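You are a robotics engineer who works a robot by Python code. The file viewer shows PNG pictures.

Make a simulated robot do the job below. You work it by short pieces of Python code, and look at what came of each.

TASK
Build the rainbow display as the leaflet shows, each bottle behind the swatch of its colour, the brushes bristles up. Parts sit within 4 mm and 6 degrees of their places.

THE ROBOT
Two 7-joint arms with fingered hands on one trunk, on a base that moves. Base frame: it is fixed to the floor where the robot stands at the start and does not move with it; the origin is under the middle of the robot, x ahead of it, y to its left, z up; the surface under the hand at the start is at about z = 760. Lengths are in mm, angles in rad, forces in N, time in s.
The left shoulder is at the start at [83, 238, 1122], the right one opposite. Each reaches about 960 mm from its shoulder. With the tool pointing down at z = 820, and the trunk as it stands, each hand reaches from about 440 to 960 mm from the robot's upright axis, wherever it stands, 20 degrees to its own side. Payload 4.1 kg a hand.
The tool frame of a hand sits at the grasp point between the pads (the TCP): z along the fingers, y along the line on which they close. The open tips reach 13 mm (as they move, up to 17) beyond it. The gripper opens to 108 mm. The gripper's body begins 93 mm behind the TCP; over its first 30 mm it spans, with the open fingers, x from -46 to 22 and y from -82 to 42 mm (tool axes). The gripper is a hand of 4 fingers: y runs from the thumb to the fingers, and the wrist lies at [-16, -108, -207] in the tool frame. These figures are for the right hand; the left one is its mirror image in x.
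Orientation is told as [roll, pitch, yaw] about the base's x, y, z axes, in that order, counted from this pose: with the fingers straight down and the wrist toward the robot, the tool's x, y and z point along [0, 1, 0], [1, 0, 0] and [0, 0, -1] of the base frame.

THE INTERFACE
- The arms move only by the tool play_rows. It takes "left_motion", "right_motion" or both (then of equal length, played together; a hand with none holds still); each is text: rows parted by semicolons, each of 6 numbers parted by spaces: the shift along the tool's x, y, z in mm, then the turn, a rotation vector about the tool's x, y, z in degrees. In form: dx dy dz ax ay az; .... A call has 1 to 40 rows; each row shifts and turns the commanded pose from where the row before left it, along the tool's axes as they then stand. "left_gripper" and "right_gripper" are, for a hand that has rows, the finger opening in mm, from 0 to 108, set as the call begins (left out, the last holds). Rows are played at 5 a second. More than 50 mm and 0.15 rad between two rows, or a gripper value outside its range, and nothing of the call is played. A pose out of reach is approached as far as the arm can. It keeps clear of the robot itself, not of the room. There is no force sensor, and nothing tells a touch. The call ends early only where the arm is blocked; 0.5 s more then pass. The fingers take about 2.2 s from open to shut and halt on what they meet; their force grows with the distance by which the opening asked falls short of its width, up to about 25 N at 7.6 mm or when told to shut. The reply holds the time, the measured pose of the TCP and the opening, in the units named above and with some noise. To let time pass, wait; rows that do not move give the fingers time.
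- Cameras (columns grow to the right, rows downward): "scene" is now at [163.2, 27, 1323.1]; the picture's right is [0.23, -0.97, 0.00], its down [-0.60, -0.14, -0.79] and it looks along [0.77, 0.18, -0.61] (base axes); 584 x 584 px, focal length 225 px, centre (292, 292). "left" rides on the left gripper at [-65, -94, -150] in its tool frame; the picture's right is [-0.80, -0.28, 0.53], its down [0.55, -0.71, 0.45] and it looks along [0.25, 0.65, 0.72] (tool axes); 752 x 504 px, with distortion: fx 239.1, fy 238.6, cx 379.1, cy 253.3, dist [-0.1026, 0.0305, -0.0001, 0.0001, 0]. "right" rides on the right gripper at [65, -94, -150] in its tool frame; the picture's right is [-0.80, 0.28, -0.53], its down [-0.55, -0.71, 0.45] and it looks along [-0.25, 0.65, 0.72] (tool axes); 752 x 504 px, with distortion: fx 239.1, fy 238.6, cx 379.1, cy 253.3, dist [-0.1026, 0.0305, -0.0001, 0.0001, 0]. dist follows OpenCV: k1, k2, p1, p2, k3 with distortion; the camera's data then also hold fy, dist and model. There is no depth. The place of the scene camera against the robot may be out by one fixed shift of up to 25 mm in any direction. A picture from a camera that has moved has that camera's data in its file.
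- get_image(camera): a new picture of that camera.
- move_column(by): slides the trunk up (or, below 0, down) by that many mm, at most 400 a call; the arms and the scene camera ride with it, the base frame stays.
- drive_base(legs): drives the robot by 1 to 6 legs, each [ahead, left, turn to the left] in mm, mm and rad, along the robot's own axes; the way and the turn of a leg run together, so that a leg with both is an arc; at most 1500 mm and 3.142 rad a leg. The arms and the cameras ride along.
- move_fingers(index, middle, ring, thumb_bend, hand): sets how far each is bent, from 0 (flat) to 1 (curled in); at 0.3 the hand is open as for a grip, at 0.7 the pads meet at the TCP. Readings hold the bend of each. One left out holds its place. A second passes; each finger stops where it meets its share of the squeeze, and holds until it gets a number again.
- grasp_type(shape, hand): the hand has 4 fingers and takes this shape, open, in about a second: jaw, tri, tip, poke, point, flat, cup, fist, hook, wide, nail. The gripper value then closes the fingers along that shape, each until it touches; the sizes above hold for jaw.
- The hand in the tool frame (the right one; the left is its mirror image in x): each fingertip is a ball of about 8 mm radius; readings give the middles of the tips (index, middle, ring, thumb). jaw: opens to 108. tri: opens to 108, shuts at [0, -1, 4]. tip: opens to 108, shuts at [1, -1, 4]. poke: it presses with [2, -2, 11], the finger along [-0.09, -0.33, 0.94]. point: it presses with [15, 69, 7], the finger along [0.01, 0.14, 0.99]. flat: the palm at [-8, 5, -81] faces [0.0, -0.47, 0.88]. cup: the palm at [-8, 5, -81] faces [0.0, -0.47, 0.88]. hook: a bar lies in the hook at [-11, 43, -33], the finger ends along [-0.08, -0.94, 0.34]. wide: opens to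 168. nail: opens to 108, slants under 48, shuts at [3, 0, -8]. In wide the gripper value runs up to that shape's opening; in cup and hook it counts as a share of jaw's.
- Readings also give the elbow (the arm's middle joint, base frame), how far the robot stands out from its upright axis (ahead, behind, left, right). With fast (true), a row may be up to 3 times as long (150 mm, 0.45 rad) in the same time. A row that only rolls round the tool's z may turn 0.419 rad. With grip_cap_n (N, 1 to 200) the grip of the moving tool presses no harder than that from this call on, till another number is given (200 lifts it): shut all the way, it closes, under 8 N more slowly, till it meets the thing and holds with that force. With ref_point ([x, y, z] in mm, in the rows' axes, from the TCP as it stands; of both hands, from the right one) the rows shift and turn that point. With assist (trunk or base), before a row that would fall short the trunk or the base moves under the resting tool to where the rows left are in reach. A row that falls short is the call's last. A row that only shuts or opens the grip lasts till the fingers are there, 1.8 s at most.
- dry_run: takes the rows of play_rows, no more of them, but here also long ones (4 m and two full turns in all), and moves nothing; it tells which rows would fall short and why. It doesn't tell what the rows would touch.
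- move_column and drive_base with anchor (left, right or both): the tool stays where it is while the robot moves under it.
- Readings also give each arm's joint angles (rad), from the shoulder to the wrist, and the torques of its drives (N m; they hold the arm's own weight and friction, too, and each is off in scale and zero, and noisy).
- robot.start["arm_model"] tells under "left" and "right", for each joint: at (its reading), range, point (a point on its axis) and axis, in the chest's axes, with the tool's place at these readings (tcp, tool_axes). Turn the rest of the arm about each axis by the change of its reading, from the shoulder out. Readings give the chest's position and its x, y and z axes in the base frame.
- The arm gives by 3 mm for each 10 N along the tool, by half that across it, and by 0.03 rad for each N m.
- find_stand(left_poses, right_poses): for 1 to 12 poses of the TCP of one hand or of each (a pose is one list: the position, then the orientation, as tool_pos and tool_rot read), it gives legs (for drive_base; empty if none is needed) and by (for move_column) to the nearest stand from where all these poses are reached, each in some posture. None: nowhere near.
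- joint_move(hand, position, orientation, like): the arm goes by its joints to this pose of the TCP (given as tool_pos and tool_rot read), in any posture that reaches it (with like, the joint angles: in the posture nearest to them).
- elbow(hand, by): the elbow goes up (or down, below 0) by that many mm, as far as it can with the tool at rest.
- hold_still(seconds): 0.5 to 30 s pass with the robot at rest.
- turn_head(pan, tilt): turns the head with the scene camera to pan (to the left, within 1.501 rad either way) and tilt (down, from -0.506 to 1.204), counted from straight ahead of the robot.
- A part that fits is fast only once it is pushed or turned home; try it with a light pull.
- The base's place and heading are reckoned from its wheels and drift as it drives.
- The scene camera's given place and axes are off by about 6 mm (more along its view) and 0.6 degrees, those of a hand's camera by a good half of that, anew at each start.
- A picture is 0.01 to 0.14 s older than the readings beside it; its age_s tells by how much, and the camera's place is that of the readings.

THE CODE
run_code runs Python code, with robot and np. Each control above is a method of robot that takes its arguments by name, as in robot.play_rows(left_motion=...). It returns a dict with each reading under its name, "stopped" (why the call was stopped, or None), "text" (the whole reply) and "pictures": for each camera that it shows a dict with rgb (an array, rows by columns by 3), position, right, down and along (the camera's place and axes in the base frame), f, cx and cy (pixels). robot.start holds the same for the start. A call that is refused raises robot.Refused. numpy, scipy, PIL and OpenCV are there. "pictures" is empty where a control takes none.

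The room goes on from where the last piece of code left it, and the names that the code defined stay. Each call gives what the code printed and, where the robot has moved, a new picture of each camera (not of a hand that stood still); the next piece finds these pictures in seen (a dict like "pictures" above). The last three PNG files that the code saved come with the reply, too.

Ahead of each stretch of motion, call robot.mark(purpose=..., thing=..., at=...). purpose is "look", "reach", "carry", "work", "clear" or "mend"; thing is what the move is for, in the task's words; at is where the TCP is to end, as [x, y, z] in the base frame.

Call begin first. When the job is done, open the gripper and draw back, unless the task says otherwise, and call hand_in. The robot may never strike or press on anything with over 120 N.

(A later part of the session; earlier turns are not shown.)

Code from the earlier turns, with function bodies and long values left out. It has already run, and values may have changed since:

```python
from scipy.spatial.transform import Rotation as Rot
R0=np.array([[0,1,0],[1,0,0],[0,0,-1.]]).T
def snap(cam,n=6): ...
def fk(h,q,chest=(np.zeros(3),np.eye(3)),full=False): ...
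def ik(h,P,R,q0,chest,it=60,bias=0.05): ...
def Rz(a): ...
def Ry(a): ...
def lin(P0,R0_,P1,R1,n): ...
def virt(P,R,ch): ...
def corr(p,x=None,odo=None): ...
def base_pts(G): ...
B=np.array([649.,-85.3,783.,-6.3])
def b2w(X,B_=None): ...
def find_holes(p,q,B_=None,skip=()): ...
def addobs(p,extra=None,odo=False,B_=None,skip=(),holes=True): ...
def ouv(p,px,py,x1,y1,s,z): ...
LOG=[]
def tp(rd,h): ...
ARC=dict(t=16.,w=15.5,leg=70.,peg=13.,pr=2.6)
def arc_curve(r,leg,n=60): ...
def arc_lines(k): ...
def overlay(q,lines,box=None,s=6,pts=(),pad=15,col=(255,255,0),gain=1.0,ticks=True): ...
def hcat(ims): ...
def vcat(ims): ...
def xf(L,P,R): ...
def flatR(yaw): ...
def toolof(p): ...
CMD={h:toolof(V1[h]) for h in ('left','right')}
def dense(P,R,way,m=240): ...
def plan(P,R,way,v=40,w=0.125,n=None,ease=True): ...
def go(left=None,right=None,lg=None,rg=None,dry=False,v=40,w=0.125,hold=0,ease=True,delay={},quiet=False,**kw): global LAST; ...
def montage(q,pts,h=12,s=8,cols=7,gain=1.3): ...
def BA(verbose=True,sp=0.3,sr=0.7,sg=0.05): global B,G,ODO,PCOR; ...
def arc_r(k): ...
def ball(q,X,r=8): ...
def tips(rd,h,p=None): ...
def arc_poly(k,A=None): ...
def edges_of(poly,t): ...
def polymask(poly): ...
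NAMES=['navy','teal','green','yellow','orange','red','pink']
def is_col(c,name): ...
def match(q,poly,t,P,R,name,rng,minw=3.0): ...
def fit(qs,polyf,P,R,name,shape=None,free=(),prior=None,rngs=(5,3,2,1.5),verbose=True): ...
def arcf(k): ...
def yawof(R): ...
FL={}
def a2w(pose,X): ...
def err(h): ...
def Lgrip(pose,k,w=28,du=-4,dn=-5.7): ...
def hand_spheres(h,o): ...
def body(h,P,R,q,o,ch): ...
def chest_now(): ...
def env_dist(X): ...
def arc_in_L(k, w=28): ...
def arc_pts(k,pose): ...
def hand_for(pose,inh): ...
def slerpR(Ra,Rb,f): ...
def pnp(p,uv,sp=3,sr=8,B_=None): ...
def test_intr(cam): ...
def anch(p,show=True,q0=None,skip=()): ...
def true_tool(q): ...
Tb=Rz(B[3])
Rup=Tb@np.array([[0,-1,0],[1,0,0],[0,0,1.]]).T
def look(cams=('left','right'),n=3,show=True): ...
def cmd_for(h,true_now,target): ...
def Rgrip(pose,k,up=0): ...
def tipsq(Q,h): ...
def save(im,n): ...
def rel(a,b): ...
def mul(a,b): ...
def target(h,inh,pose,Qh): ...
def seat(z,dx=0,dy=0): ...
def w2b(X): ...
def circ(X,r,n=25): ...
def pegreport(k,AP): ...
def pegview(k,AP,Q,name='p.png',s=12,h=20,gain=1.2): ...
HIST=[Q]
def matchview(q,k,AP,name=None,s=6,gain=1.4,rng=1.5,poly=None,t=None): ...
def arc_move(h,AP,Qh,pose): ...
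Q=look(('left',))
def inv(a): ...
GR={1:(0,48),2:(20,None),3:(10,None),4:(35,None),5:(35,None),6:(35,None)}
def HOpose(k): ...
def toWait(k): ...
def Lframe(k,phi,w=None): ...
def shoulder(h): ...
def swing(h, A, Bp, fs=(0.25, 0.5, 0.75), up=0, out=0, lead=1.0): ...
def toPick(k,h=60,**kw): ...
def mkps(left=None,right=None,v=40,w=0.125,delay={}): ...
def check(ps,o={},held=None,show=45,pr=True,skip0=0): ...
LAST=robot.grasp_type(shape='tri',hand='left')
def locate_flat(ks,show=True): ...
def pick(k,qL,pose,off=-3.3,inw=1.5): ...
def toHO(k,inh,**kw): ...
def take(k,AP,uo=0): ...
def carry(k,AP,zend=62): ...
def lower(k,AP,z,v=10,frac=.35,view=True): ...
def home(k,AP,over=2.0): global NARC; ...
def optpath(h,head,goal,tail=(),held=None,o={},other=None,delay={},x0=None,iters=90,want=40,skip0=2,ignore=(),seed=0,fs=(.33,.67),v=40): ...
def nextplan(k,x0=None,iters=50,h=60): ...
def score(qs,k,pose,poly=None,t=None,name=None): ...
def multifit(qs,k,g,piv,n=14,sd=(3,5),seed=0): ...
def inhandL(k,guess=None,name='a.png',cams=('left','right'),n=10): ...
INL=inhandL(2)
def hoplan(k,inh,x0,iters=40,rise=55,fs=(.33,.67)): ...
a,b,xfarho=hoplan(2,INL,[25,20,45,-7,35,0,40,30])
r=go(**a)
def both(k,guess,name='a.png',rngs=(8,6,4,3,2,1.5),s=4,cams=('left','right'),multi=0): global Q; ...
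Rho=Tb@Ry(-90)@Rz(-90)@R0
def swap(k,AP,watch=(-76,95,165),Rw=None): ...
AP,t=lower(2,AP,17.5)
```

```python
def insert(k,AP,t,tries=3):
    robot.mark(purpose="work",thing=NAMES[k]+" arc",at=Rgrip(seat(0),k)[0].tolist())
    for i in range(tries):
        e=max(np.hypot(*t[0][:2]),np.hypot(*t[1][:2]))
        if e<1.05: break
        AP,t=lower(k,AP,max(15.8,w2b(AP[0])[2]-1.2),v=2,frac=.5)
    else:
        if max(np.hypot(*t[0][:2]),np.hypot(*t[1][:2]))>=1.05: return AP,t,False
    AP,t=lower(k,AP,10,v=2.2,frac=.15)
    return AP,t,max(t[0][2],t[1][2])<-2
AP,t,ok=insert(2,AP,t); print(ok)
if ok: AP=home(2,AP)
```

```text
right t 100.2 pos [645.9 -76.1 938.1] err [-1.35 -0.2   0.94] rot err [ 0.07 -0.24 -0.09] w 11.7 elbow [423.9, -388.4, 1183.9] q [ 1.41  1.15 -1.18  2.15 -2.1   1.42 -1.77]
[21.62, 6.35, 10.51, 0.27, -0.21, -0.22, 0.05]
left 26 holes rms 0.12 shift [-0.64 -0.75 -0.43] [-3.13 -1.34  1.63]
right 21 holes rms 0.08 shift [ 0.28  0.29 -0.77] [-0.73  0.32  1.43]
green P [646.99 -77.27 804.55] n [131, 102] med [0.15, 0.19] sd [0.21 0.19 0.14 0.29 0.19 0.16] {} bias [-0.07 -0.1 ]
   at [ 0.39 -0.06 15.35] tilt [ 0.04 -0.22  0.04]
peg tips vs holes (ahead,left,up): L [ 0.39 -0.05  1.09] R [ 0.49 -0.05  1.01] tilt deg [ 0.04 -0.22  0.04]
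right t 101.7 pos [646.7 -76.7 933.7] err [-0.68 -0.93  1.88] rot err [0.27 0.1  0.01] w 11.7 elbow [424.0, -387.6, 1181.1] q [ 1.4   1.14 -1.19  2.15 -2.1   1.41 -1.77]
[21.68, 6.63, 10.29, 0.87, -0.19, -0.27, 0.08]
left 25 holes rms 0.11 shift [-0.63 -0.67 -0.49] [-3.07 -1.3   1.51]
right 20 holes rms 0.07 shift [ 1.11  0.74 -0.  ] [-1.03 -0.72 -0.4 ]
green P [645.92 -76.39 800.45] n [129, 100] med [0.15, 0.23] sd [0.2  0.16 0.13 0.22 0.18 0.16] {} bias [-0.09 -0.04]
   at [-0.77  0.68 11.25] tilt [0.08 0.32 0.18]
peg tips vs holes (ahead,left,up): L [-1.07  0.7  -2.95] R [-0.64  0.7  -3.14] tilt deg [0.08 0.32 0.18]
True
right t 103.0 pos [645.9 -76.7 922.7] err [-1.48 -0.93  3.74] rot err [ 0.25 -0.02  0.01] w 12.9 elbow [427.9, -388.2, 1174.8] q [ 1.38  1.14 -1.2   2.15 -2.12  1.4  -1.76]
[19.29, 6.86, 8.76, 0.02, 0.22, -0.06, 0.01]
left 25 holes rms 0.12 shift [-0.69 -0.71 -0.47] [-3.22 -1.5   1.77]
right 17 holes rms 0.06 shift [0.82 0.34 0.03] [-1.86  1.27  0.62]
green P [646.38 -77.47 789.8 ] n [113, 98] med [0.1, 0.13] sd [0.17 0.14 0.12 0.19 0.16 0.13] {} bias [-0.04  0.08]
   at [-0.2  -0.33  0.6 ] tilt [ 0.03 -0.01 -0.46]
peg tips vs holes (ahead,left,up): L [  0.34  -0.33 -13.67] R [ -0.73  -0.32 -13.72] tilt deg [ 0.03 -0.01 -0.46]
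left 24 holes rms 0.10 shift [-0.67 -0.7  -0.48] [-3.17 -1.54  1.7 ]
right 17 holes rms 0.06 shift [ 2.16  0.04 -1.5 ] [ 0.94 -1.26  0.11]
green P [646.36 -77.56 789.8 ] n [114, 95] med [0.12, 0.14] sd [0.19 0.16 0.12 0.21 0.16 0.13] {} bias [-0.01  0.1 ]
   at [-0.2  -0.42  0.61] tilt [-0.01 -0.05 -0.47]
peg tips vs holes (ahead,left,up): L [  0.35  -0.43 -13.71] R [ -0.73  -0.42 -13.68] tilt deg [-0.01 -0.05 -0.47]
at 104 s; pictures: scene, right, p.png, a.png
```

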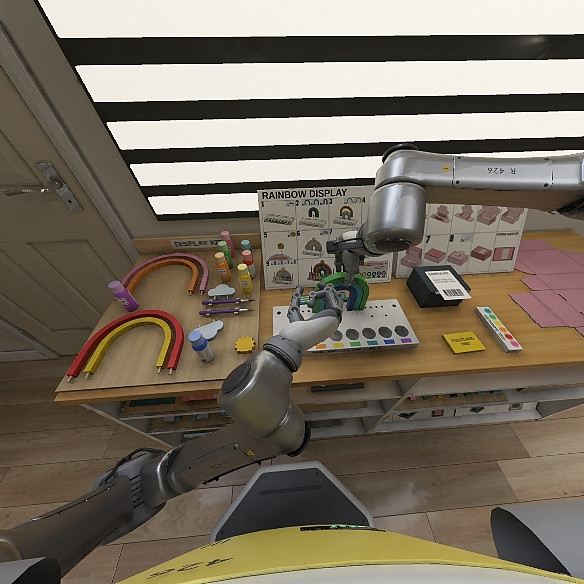

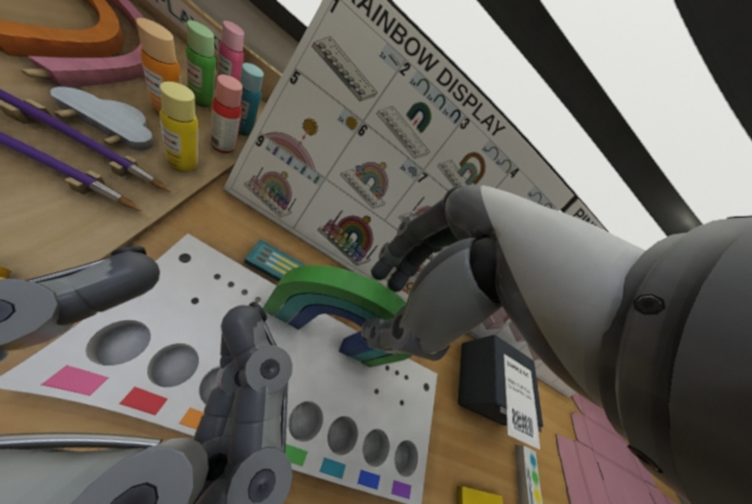

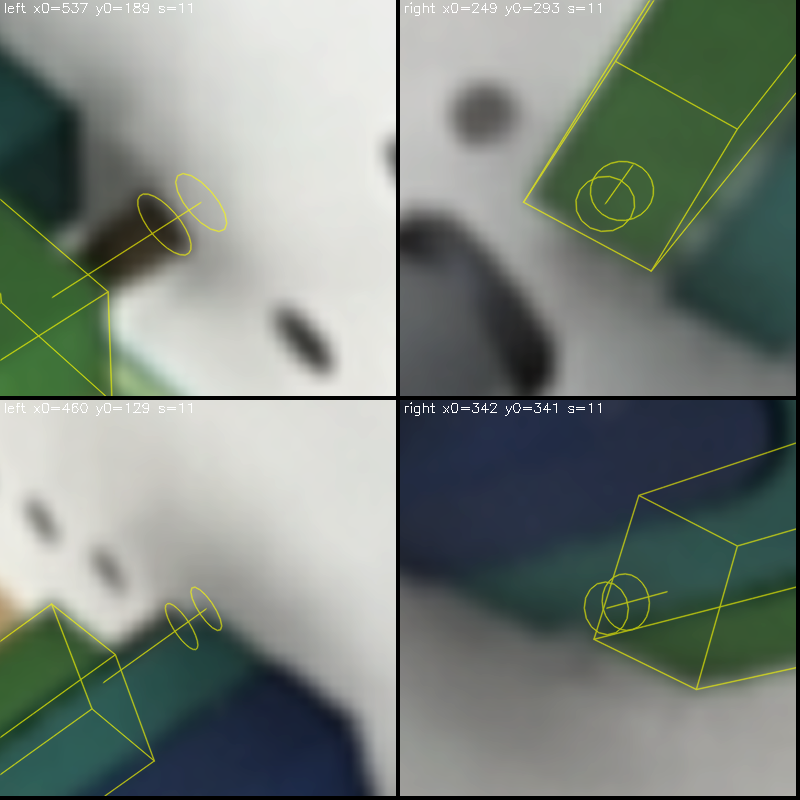

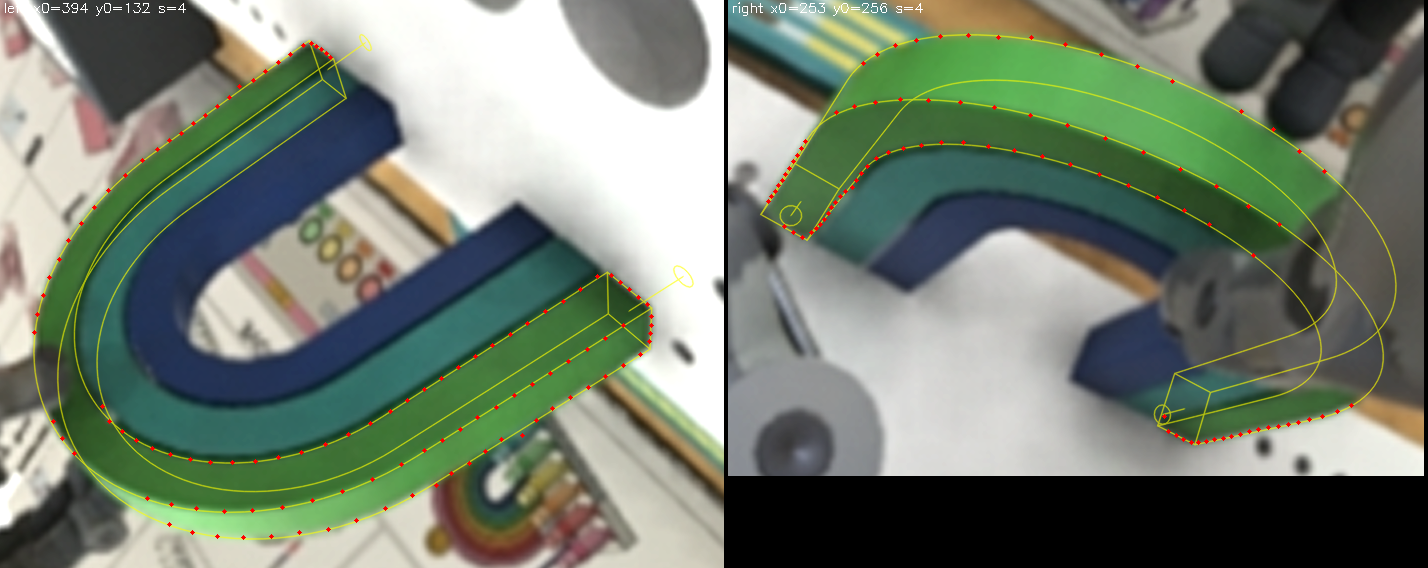

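```python
def HOpose(k,by=None,bz=None):
    Lf=Lframe(k,*GR[k]); return b2w([-32,(HB[k][0] if by is None else by)+Lf[0][0],HB[k][1] if bz is None else bz]),Rup
ch=chest_now()
for k,phi,by,bz in [(3,30,90,115),(3,45,90,115),(4,50,90,115),(4,50,40,115),(6,55,90,120),(6,65,90,120),(6,65,30,120),(6,65,30,160)]:
    Lf=Lframe(k,phi); G_=mul(FL[k],Lf); H_=mul((b2w([-32,by+Lf[0][0],bz]),Rup),Lf)
    q=np.array(LOG[-30]['left_joint angles']) if 0 else np.array([0.96,0.84,-0.55,1.22,1.59,-1.4,-0.86])
    q,ep,er=ik('left',G_[0]+[0,0,60],G_[1],q,ch,80,.01); q0=q.copy(); m6=9; e=0
    for P,R in lin(G_[0]+[0,0,130],G_[1],H_[0],H_[1],20):
        q,ep,er=ik('left',P,R,q,ch,30,.01); m6=min(m6,abs(q[5])); e=max(e,ep)
    print(k,phi,by,bz,'pick',q0,'ho',q,'min|q6|',round(m6,2),'err',round(e),'elbow',fk('left',q,ch,True)[2][3].round(0))
```

```text
3 30 90 115 pick [ 0.37  1.23 -0.36  2.2   1.48 -1.12 -0.23] ho [ 0.63  0.39 -1.24  2.17 -1.01 -1.01  0.28] min|q6| 1.01 err 72 elbow [471. 444. 835.]
3 45 90 115 pick [ 0.34  1.24 -0.38  2.22  1.28 -1.08  0.06] ho [ 0.61  0.35 -1.21  2.11 -1.19 -1.03  0.58] min|q6| 1.03 err 63 elbow [464. 430. 827.]
4 50 90 115 pick [ 0.99  0.78 -0.62  1.18  1.31 -1.16 -0.33] ho [ 0.41  0.18 -1.01  2.1  -1.25 -0.78  0.5 ] min|q6| 0.78 err 0 elbow [390. 390. 776.]
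4 50 40 115 pick [ 0.99  0.78 -0.62  1.18  1.31 -1.16 -0.33] ho [ 0.54  0.13 -1.11  1.99 -1.27 -0.93  0.55] min|q6| 0.93 err 0 elbow [428. 356. 796.]
6 55 90 120 pick [ 1.06  0.7  -0.66  1.04  1.24 -1.12 -0.27] ho [ 0.56  0.21 -1.07  2.14 -1.19 -0.97  0.56] min|q6| 0.97 err 0 elbow [444. 386. 807.]
6 65 90 120 pick [ 1.06  0.7  -0.67  1.02  1.14 -1.08 -0.09] ho [ 0.63  0.21 -1.1   2.1  -1.28 -1.1   0.78] min|q6| 1.08 err 0 elbow [463. 378. 821.]
6 65 30 120 pick [ 1.06  0.7  -0.67  1.02  1.14 -1.08 -0.09] ho [ 0.76  0.11 -1.19  1.95 -1.27 -1.22  0.82] min|q6| 1.09 err 0 elbow [490. 326. 847.]
6 65 30 160 pick [ 1.06  0.7  -0.67  1.02  1.14 -1.08 -0.09] ho [ 0.89  0.12 -1.19  2.   -1.15 -1.32  0.76] min|q6| 1.1 err 0 elbow [522. 314. 883.]
at 104 s; pictures: none, as the robot has not moved
```

```python
GR.update({3:(35,None),4:(50,None),5:(55,None),6:(60,None)})
HB={3:(80,118),4:(70,120),5:(60,125),6:(60,130)}
a,b,xnear=nextplan(3,[70,-10,20,0,90,0,30,10],iters=45)
```

```text
x [154.0, 31.0, 31.0, 7.0, 93.0, 50.0, -41.0, 104.0] cost 50.6
24 clear: {'left-blue': (41, 7, 30), 'left-table': (42, 7, 32), 'right-rainbow': (16, 2, 15)} {'left': (0.17, 'j', 4, 'row', 4), 'right': (0.38, 'j', 4, 'row', 0)} {'left': [0.27, 0.84, -0.02, 2.2, 1.28, -1.56, -0.24], 'right': [1.89, 0.85, -1.22, 1.9, -1.73, 1.59, -1.67]}
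24 rows: every row is in reach
at 104 s; pictures: scene
```

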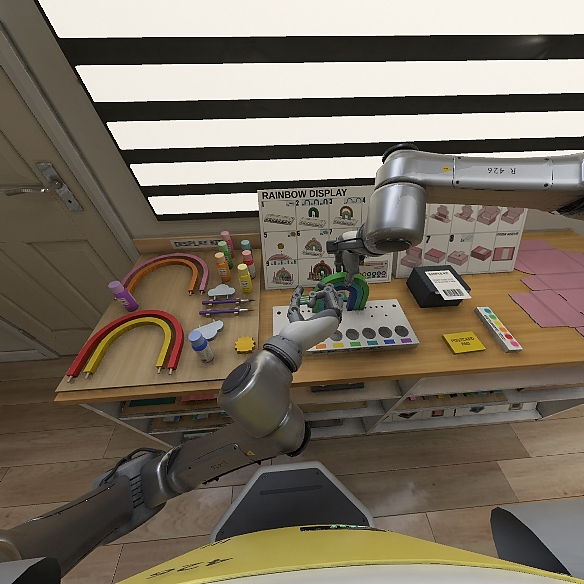

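```python
robot.mark(purpose="reach",thing="yellow arc",at=mul(FL[3],Lframe(3,*GR[3]))[0].tolist())
r=go(**a,lg=23); print(r['left_fingertips'])
qL,F=locate_flat([3,5])
def gap(ka,kb,F,phi):
    p=mul(F[ka],Lframe(ka,phi))[0]; x=F[kb][1].T@(p-F[kb][0]); return arc_r(kb)-np.hypot(x[0],max(0,x[2]-61.5))-14.2
print([round(gap(3,5,F,p),1) for p in (0,15,35,50)])
```

```text
left t 110.4 pos [672.  401.2 848.7] err [-1.99  0.32  2.2 ] rot err [0.02 0.08 0.2 ] w 21.9 elbow [372.1, 624.3, 863.3] q [ 0.28  0.77  0.04  2.23  1.25 -1.65 -0.24]
right t 110.4 pos [ 630.6   72.7 1105.9] err [-1.34 -0.51  0.8 ] rot err [0.18 0.09 0.06] w 33.8 elbow [495.6, -262.0, 1285.4] q [ 1.81  0.83 -1.09  1.92 -1.77  1.7  -1.68]
[[-9.0, 18.5, 3.4], [10.1, 18.6, 3.8], [27.1, -8.2, -60.2], [1.2, -19.4, 3.6]]
yellow P [574.06 476.88 777.83] n [141] med [0.15] sd [0.31 0.34 0.94 0.72 0.92 0.36] {} bias [-0.3]
    moved [-1.55 -0.34 -1.17] -6.529924136413122
red P [569.42 481.52 778.59] n [58] med [0.07] sd [0.47 0.47 0.81 0.64 0.63 0.43] {} bias [-0.11]
    moved [-0.95  0.2  -0.41] -6.815139217886335
[14.3, 13.1, 12.1, 11.8]
at 110 s; pictures: scene, right, left, a.png
```

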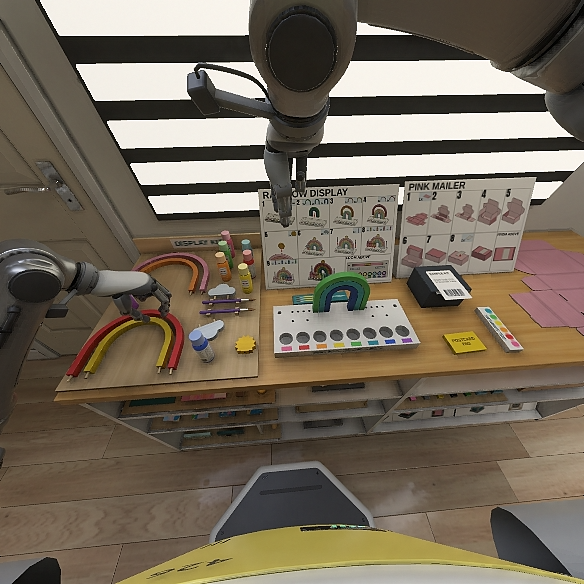

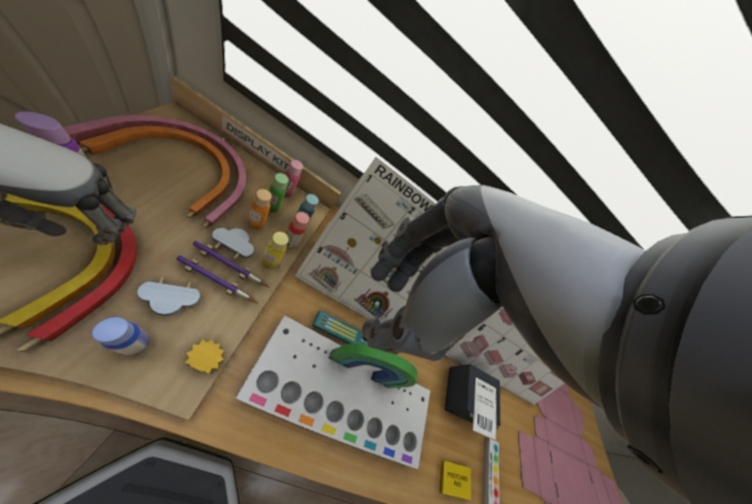

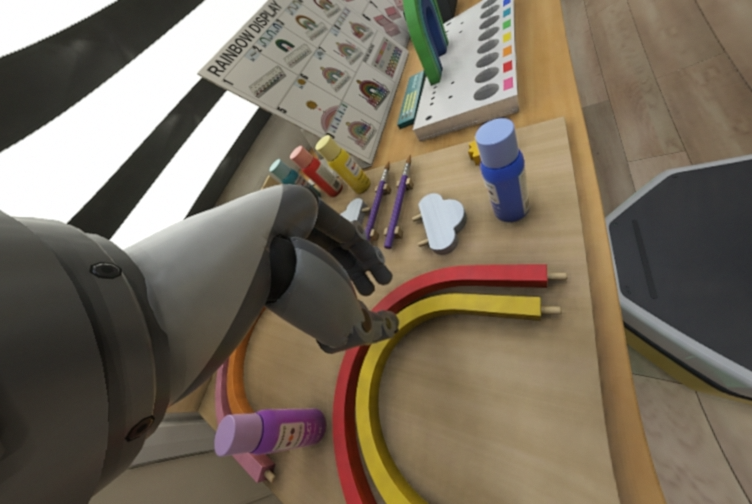

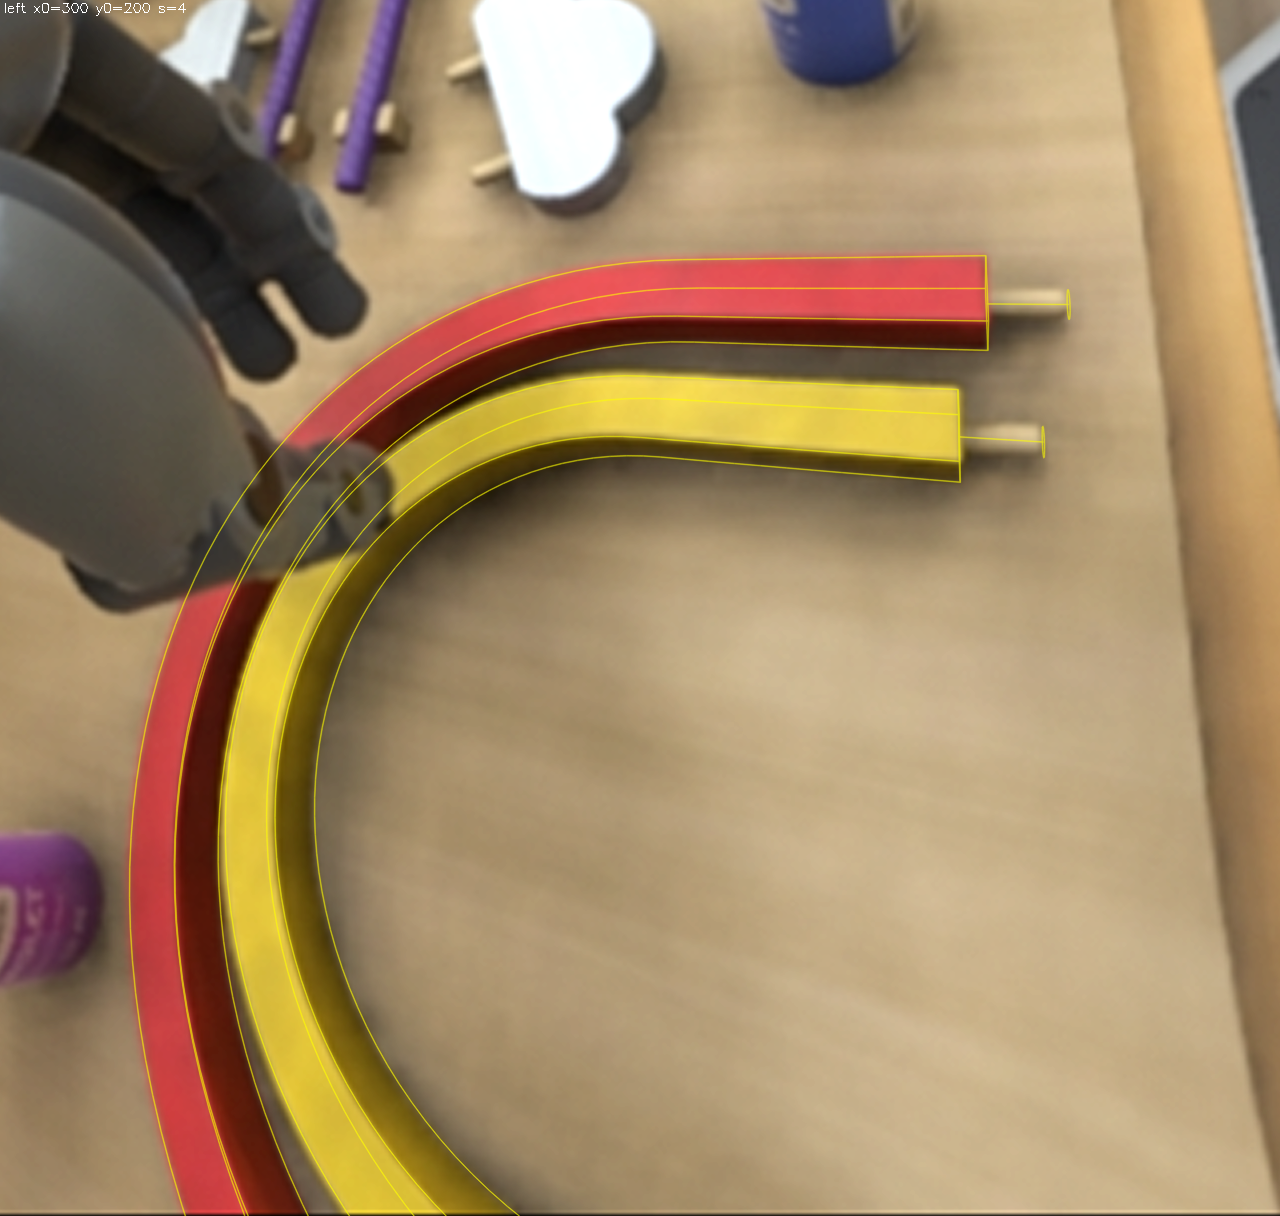

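```python
G_=mul(F[3],Lframe(3,*GR[3])); TL_=true_tool(qL); y=G_[1][:,1]
way=[cmd_for('left',TL_,(G_[0]+o*y+[0,0,z],G_[1])) for o,z in ((-5.8,24),(-5.8,9),(-9.5,6.5),(-11,0.5))]
r=go(left=way,v=9); print(r['left_fingertips'],r['left_joint torques'])
r=go(left=[],lg=0); print(r['left_fingertips'],r['left_joint torques'])
robot.mark(purpose="carry",thing="yellow arc",at=mul(HOpose(3),Lframe(3,*GR[3]))[0].tolist())
P,R=CMD['left']
r=go(left=[(P+[0,0,15],R),(P+[4,-4,55],R)],v=22); print(r['left_fingertips'],r['left_joint torques'])
INL=inhandL(3)
```

```text
left t 112.9 pos [672.5 404.8 797.9] err [ 0.98 -1.3  13.91] rot err [ 0.98 -0.02  0.32] w 23.7 elbow [348.2, 618.5, 844.0] q [ 0.21  0.73 -0.01  2.17  1.16 -1.58 -0.34]
[[-9.0, 18.5, 3.4], [10.1, 18.6, 3.8], [27.1, -8.2, -60.2], [-0.4, -14.7, 1.8]] [0.0, 7.6, -2.25, -1.69, 0.14, -1.66, -0.29]
left t 114.6 pos [670.4 407.7 800.6] err [-1.12  1.6  16.61] rot err [ 1.11 -0.01  0.38] w 0.0 elbow [350.1, 615.6, 846.2] q [ 0.21  0.73 -0.01  2.17  1.16 -1.59 -0.33]
[[-9.0, 4.1, 3.6], [9.4, 2.9, 4.7], [27.1, -8.2, -60.2], [-0.3, -10.9, 3.9]] [0.41, 5.5, -3.57, -1.88, 0.74, -0.65, -0.26]
left t 116.3 pos [675.9 400.  840.7] err [ 0.38 -2.1   1.71] rot err [0.08 0.08 0.21] w 0.0 elbow [373.6, 615.8, 859.3] q [ 0.27  0.75  0.03  2.22  1.23 -1.64 -0.26]
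[[-9.4, 6.4, 5.7], [9.5, -6.0, -1.3], [28.3, -5.0, -70.8], [-1.4, -1.0, 0.6]] [13.65, 11.84, 6.73, 4.78, -0.45, 0.81, 0.01]
score 8
yellow P [575.99 490.4  832.88] n [9] med [0.04] sd [13.26  6.35 13.06 21.14 22.96  3.94] {} bias [-0.]
TCP in arc [ 76.92 -11.86 108.92] radial 7.763710988096378 turn [ 1.6  -0.46  0.63]
at 116 s; pictures: scene, left, a.png
```

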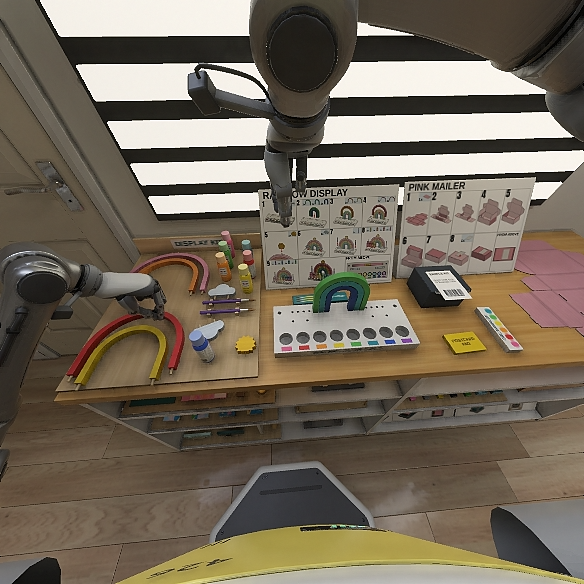

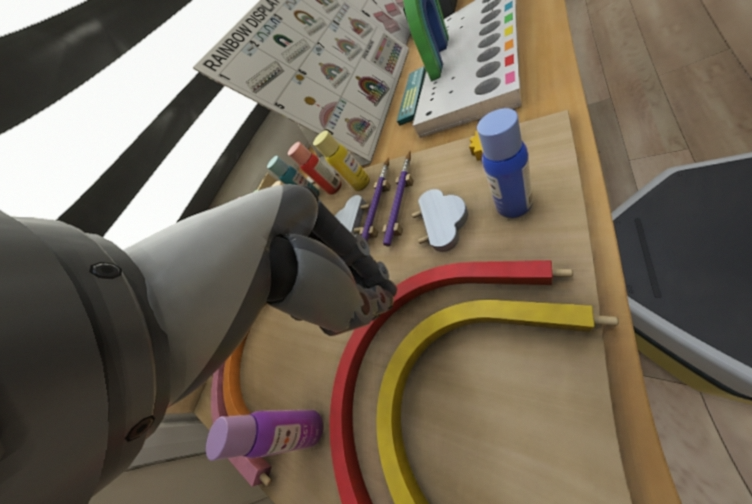

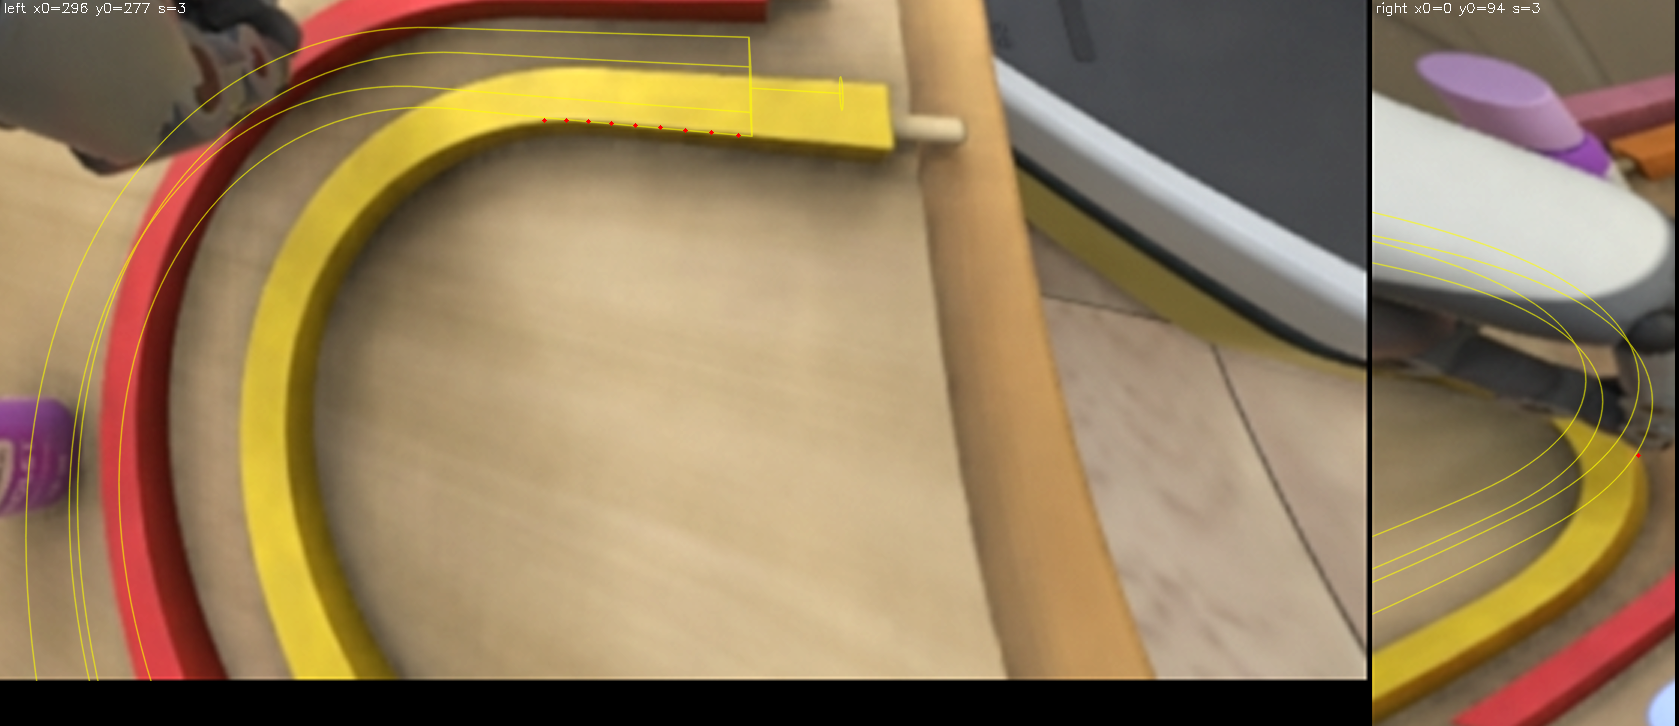

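```python
q=corr(snap('left',3))
best=None
for dx in (-30,-22,-15):
    for dy in (0,8,16):
        for yw_ in (-11,-6.5,-2):
            p=fit([q],arcf(3),F[3][0]+[dx,dy,0],flatR(yw_),'yellow',prior=[15,15,2,.3,.3,8],rngs=(8,6,4,3,2),verbose=False)[:2]; sc=score([q],3,p)
            if best is None or sc>best[0]: best=(sc,p)
print(best[0]); FL[3]=(best[1][0],flatR(yawof(best[1][1])))
qL,F=locate_flat([3,5]); print([round(gap(3,5,F,p),1) for p in (0,15,35,50)])
```

```text
111.68060347729724
yellow P [547.42 485.43 776.51] n [134] med [0.11] sd [0.24 0.18 0.74 0.6  0.83 0.26] {} bias [-0.33]
    moved [-0.06 -0.05 -0.26] -6.790375671178257
red P [568.42 480.01 777.25] n [91] med [0.07] sd [0.64 0.52 0.76 0.63 0.84 0.55] {} bias [0.02]
    moved [-1.95 -1.32 -1.75] -6.381157541973571
[20.8, 23.5, 30.6, 35.2]
at 116 s; pictures: a.png
```

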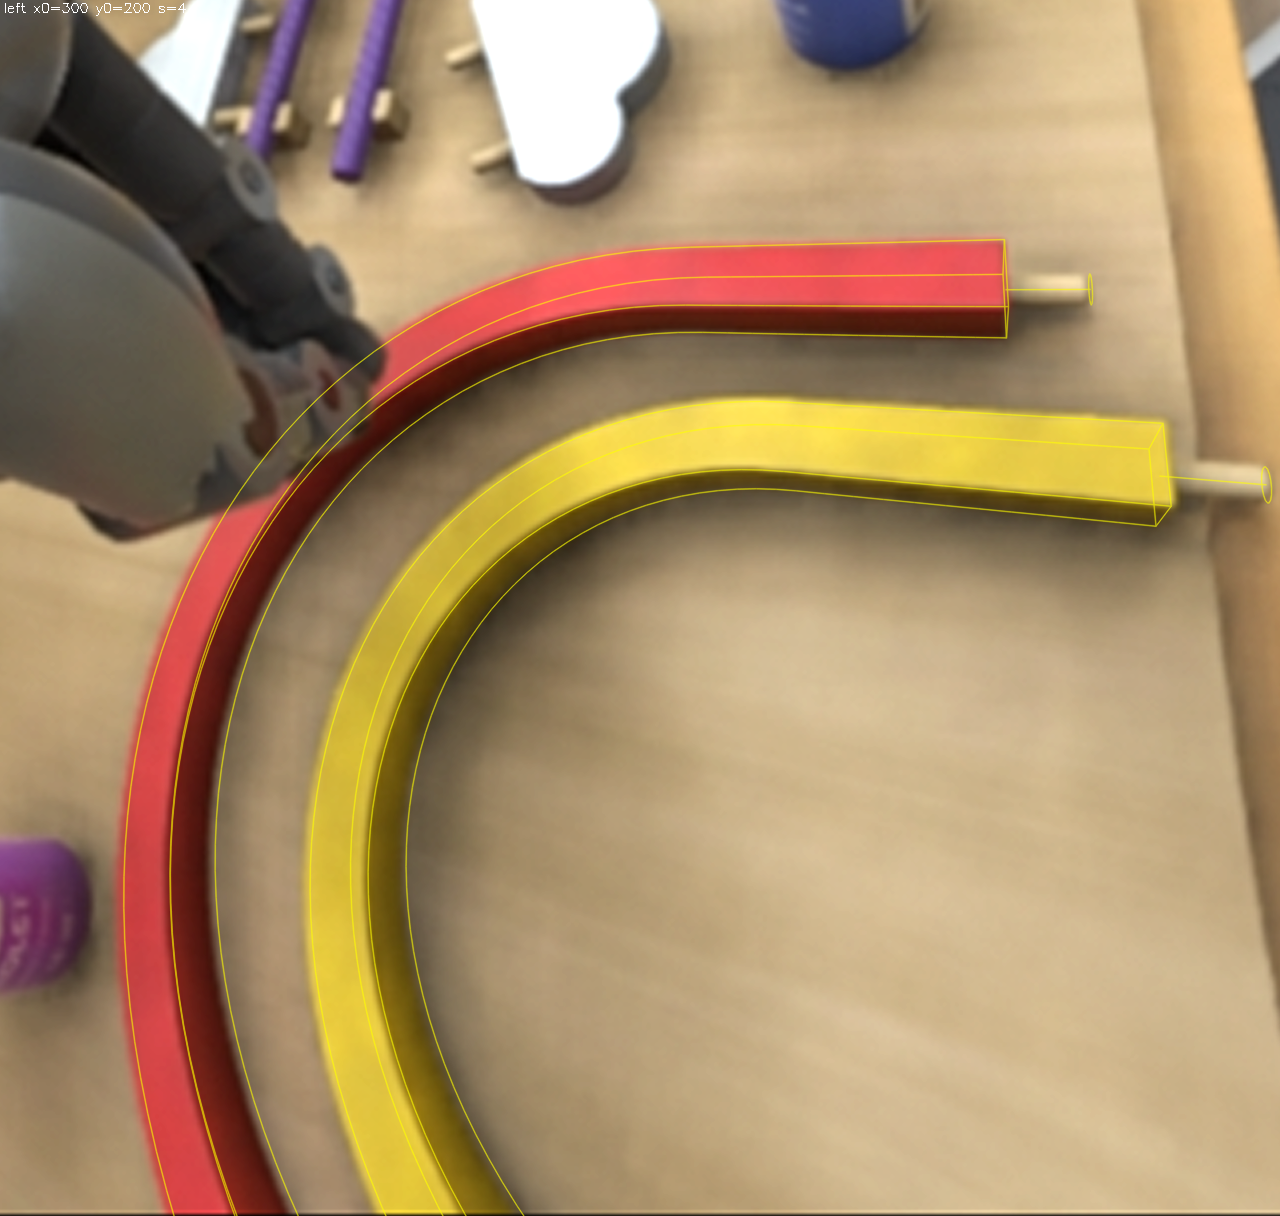

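```python
def pick2(k,qL,pose,off=0,lg=None,purpose="reach",dz=1.5):
    G_=mul(pose,Lframe(k,*GR[k])); TL_=true_tool(qL); y=G_[1][:,1]
    robot.mark(purpose=purpose,thing=NAMES[k]+" arc",at=G_[0].tolist())
    way=[cmd_for('left',TL_,(G_[0]+off*y+[0,0,30],G_[1])),cmd_for('left',TL_,(G_[0]+off*y+[0,0,dz],G_[1]))]
    e0=tp(LAST,'left')[0]-CMD['left'][0]
    r=go(left=way,v=11,lg=lg); print(r['left_fingertips'],r['left_joint torques'])
    n=(pose[1].T@(tp(r,'left')[0]-pose[0]))[1]; print('TCP n',n)
    if n<-13.5: return False
    r=go(left=[],lg=0); print(r['left_fingertips'],r['left_joint torques'])
    f=np.array(r['left_fingertips']); 
    if (f[0,1]+f[1,1])/2-f[3,1]<20: return False
    robot.mark(purpose="carry",thing=NAMES[k]+" arc",at=mul(HOpose(k),Lframe(k,*GR[k]))[0].tolist())
    P,R=CMD['left']
    r=go(left=[(P+[0,0,15],R),(P+[4,-4,55],R)],v=20); print(r['left_fingertips'],r['left_joint torques'])
    return True
ok=pick2(3,qL,F[3],off=-.5,lg=25,purpose="mend")
if ok: INL=inhandL(3)
```

```text
left t 118.6 pos [647.2 408.2 785.5] err [-0.75  0.79  1.73] rot err [ 0.22 -0.02  0.14] w 25.4 elbow [322.5, 620.2, 838.5] q [ 0.13  0.73  0.01  2.24  1.17 -1.56 -0.35]
[[-9.4, 20.1, 4.3], [10.2, 19.0, 3.3], [26.5, -7.2, -60.2], [0.8, -21.2, 3.4]] [9.99, 10.89, 6.22, 4.99, -0.4, 0.81, 0.0]
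TCP n -8.989919725315758
left t 120.3 pos [647.4 407.6 784.6] err [-0.55  0.19  0.83] rot err [ 0.22 -0.02  0.14] w 9.5 elbow [322.0, 620.4, 839.4] q [ 0.13  0.73  0.01  2.24  1.16 -1.56 -0.35]
[[-9.0, 11.9, 3.6], [9.1, 11.1, 4.6], [27.2, -7.0, -65.8], [-0.6, -12.4, 1.8]] [11.16, 10.92, 6.94, 5.45, -0.43, 0.76, -0.08]
left t 121.8 pos [652.2 403.7 839.6] err [0.25 0.29 0.83] rot err [ 0.11 -0.08  0.14] w 8.7 elbow [349.7, 629.1, 859.9] q [ 0.21  0.77  0.06  2.28  1.25 -1.64 -0.24]
[[-9.0, 11.9, 3.6], [9.1, 11.1, 4.6], [27.3, -4.8, -70.4], [-0.6, -12.4, 1.8]] [13.01, 11.28, 6.67, 4.47, -0.45, 0.82, 0.03]
score 103
yellow P [548.41 480.41 832.69] n [114] med [0.11] sd [0.29 0.33 0.78 0.44 0.75 0.33] {} bias [-0.19]
TCP in arc [ 67.16  -5.59 109.51] radial -0.045793186097881744 turn [-0.11  0.26 -1.57]
at 122 s; pictures: scene, left, a.png
```

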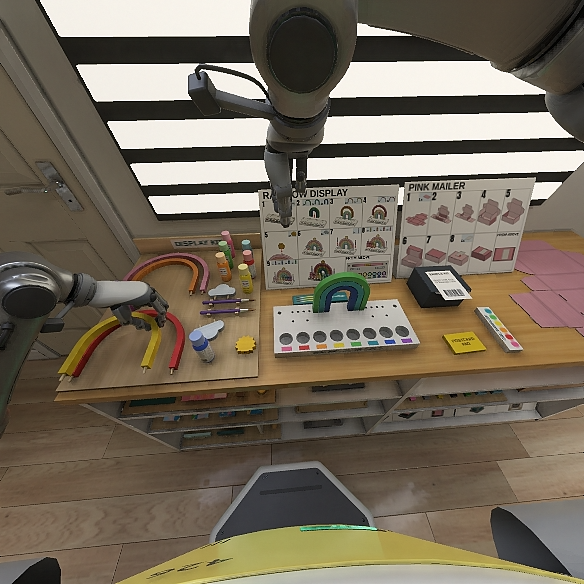

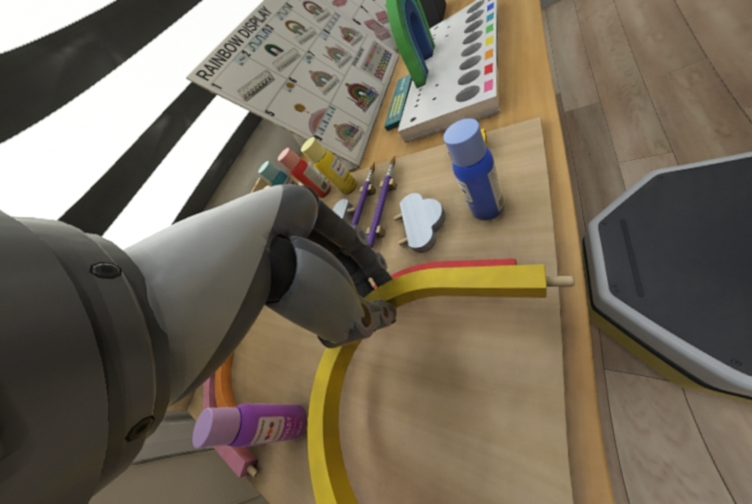

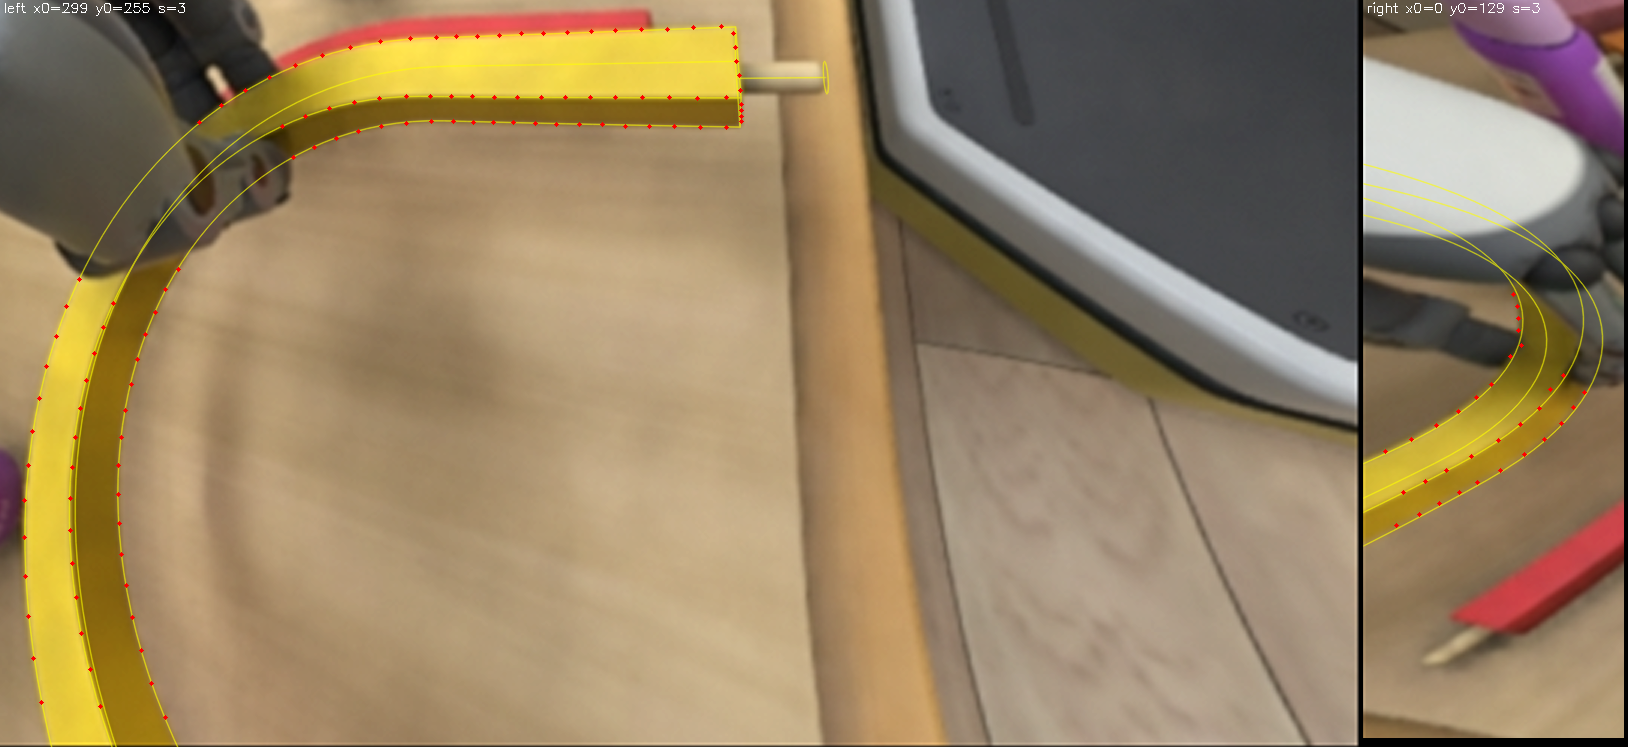

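```python
a,b,xnearho=hoplan(3,INL,[90,20,20,-40,110,10,20,-10],iters=50)
```

```text
x [109.0, 8.0, 63.0, -66.0, 111.0, 37.0, -14.0, -25.0] cost 50.8
21 clear: {'left-blue': (40, 15, 29), 'left-table': (44, 15, 31), 'held-rainbow': (16, 19, 246), 'held-hand': (39, 20, 15), 'hands': (42, 16, 1415)} {'left': (0.16, 'j', 4, 'row', 12)} {'left': [0.22, 0.03, -0.93, 2.14, -0.91, -0.59, -0.22]}
21 rows: every row is in reach
at 122 s; pictures: scene
```

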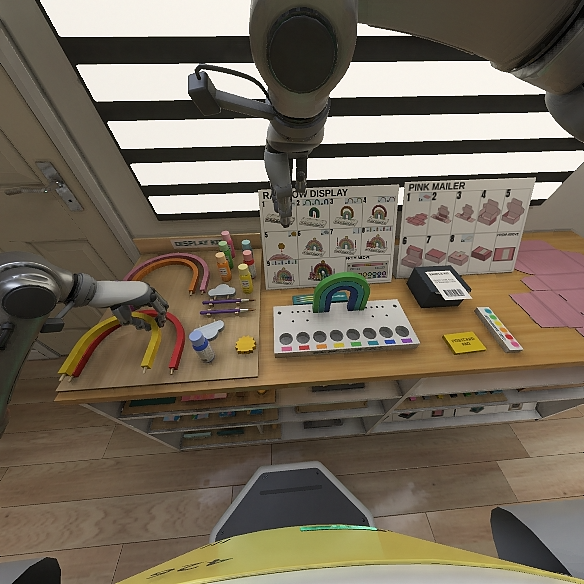

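```python
r=go(**a); print(r['left_fingertips'])
AP=both(3,lambda Q: mul(true_tool(Q['left']),INL),multi=8,s=3)
print('TCP in arc',rel(AP,true_tool(Q['left']))[0])
```

```text
left t 127.5 pos [ 618.9    5.9 1016.3] err [ 0.3  -1.26 -0.41] rot err [ 0.11 -0.21  0.11] w 9.0 elbow [390.0, 397.0, 774.9] q [ 0.41  0.2  -1.06  2.15 -1.02 -0.79  0.08]
[[-9.7, 11.9, 4.2], [9.3, 10.6, 3.5], [27.3, -4.8, -70.4], [0.3, -13.0, 2.2]]
left only 1 holes
right 12 holes rms 0.05 shift [ 0.05 -0.57 -1.46] [-1.02  0.56  0.49]
score 115
yellow P [627.8   73.42 908.09] n [64, 84] med [0.49, 0.16] sd [0.28 0.2  0.17 0.34 0.19 0.19] {} bias [-0.   -0.06]
   at [-36.13 147.39 118.89] tilt [0.58 1.69 0.91]
TCP in arc [ 66.59  -6.99 109.67]
at 127 s; pictures: scene, left, a.png
```

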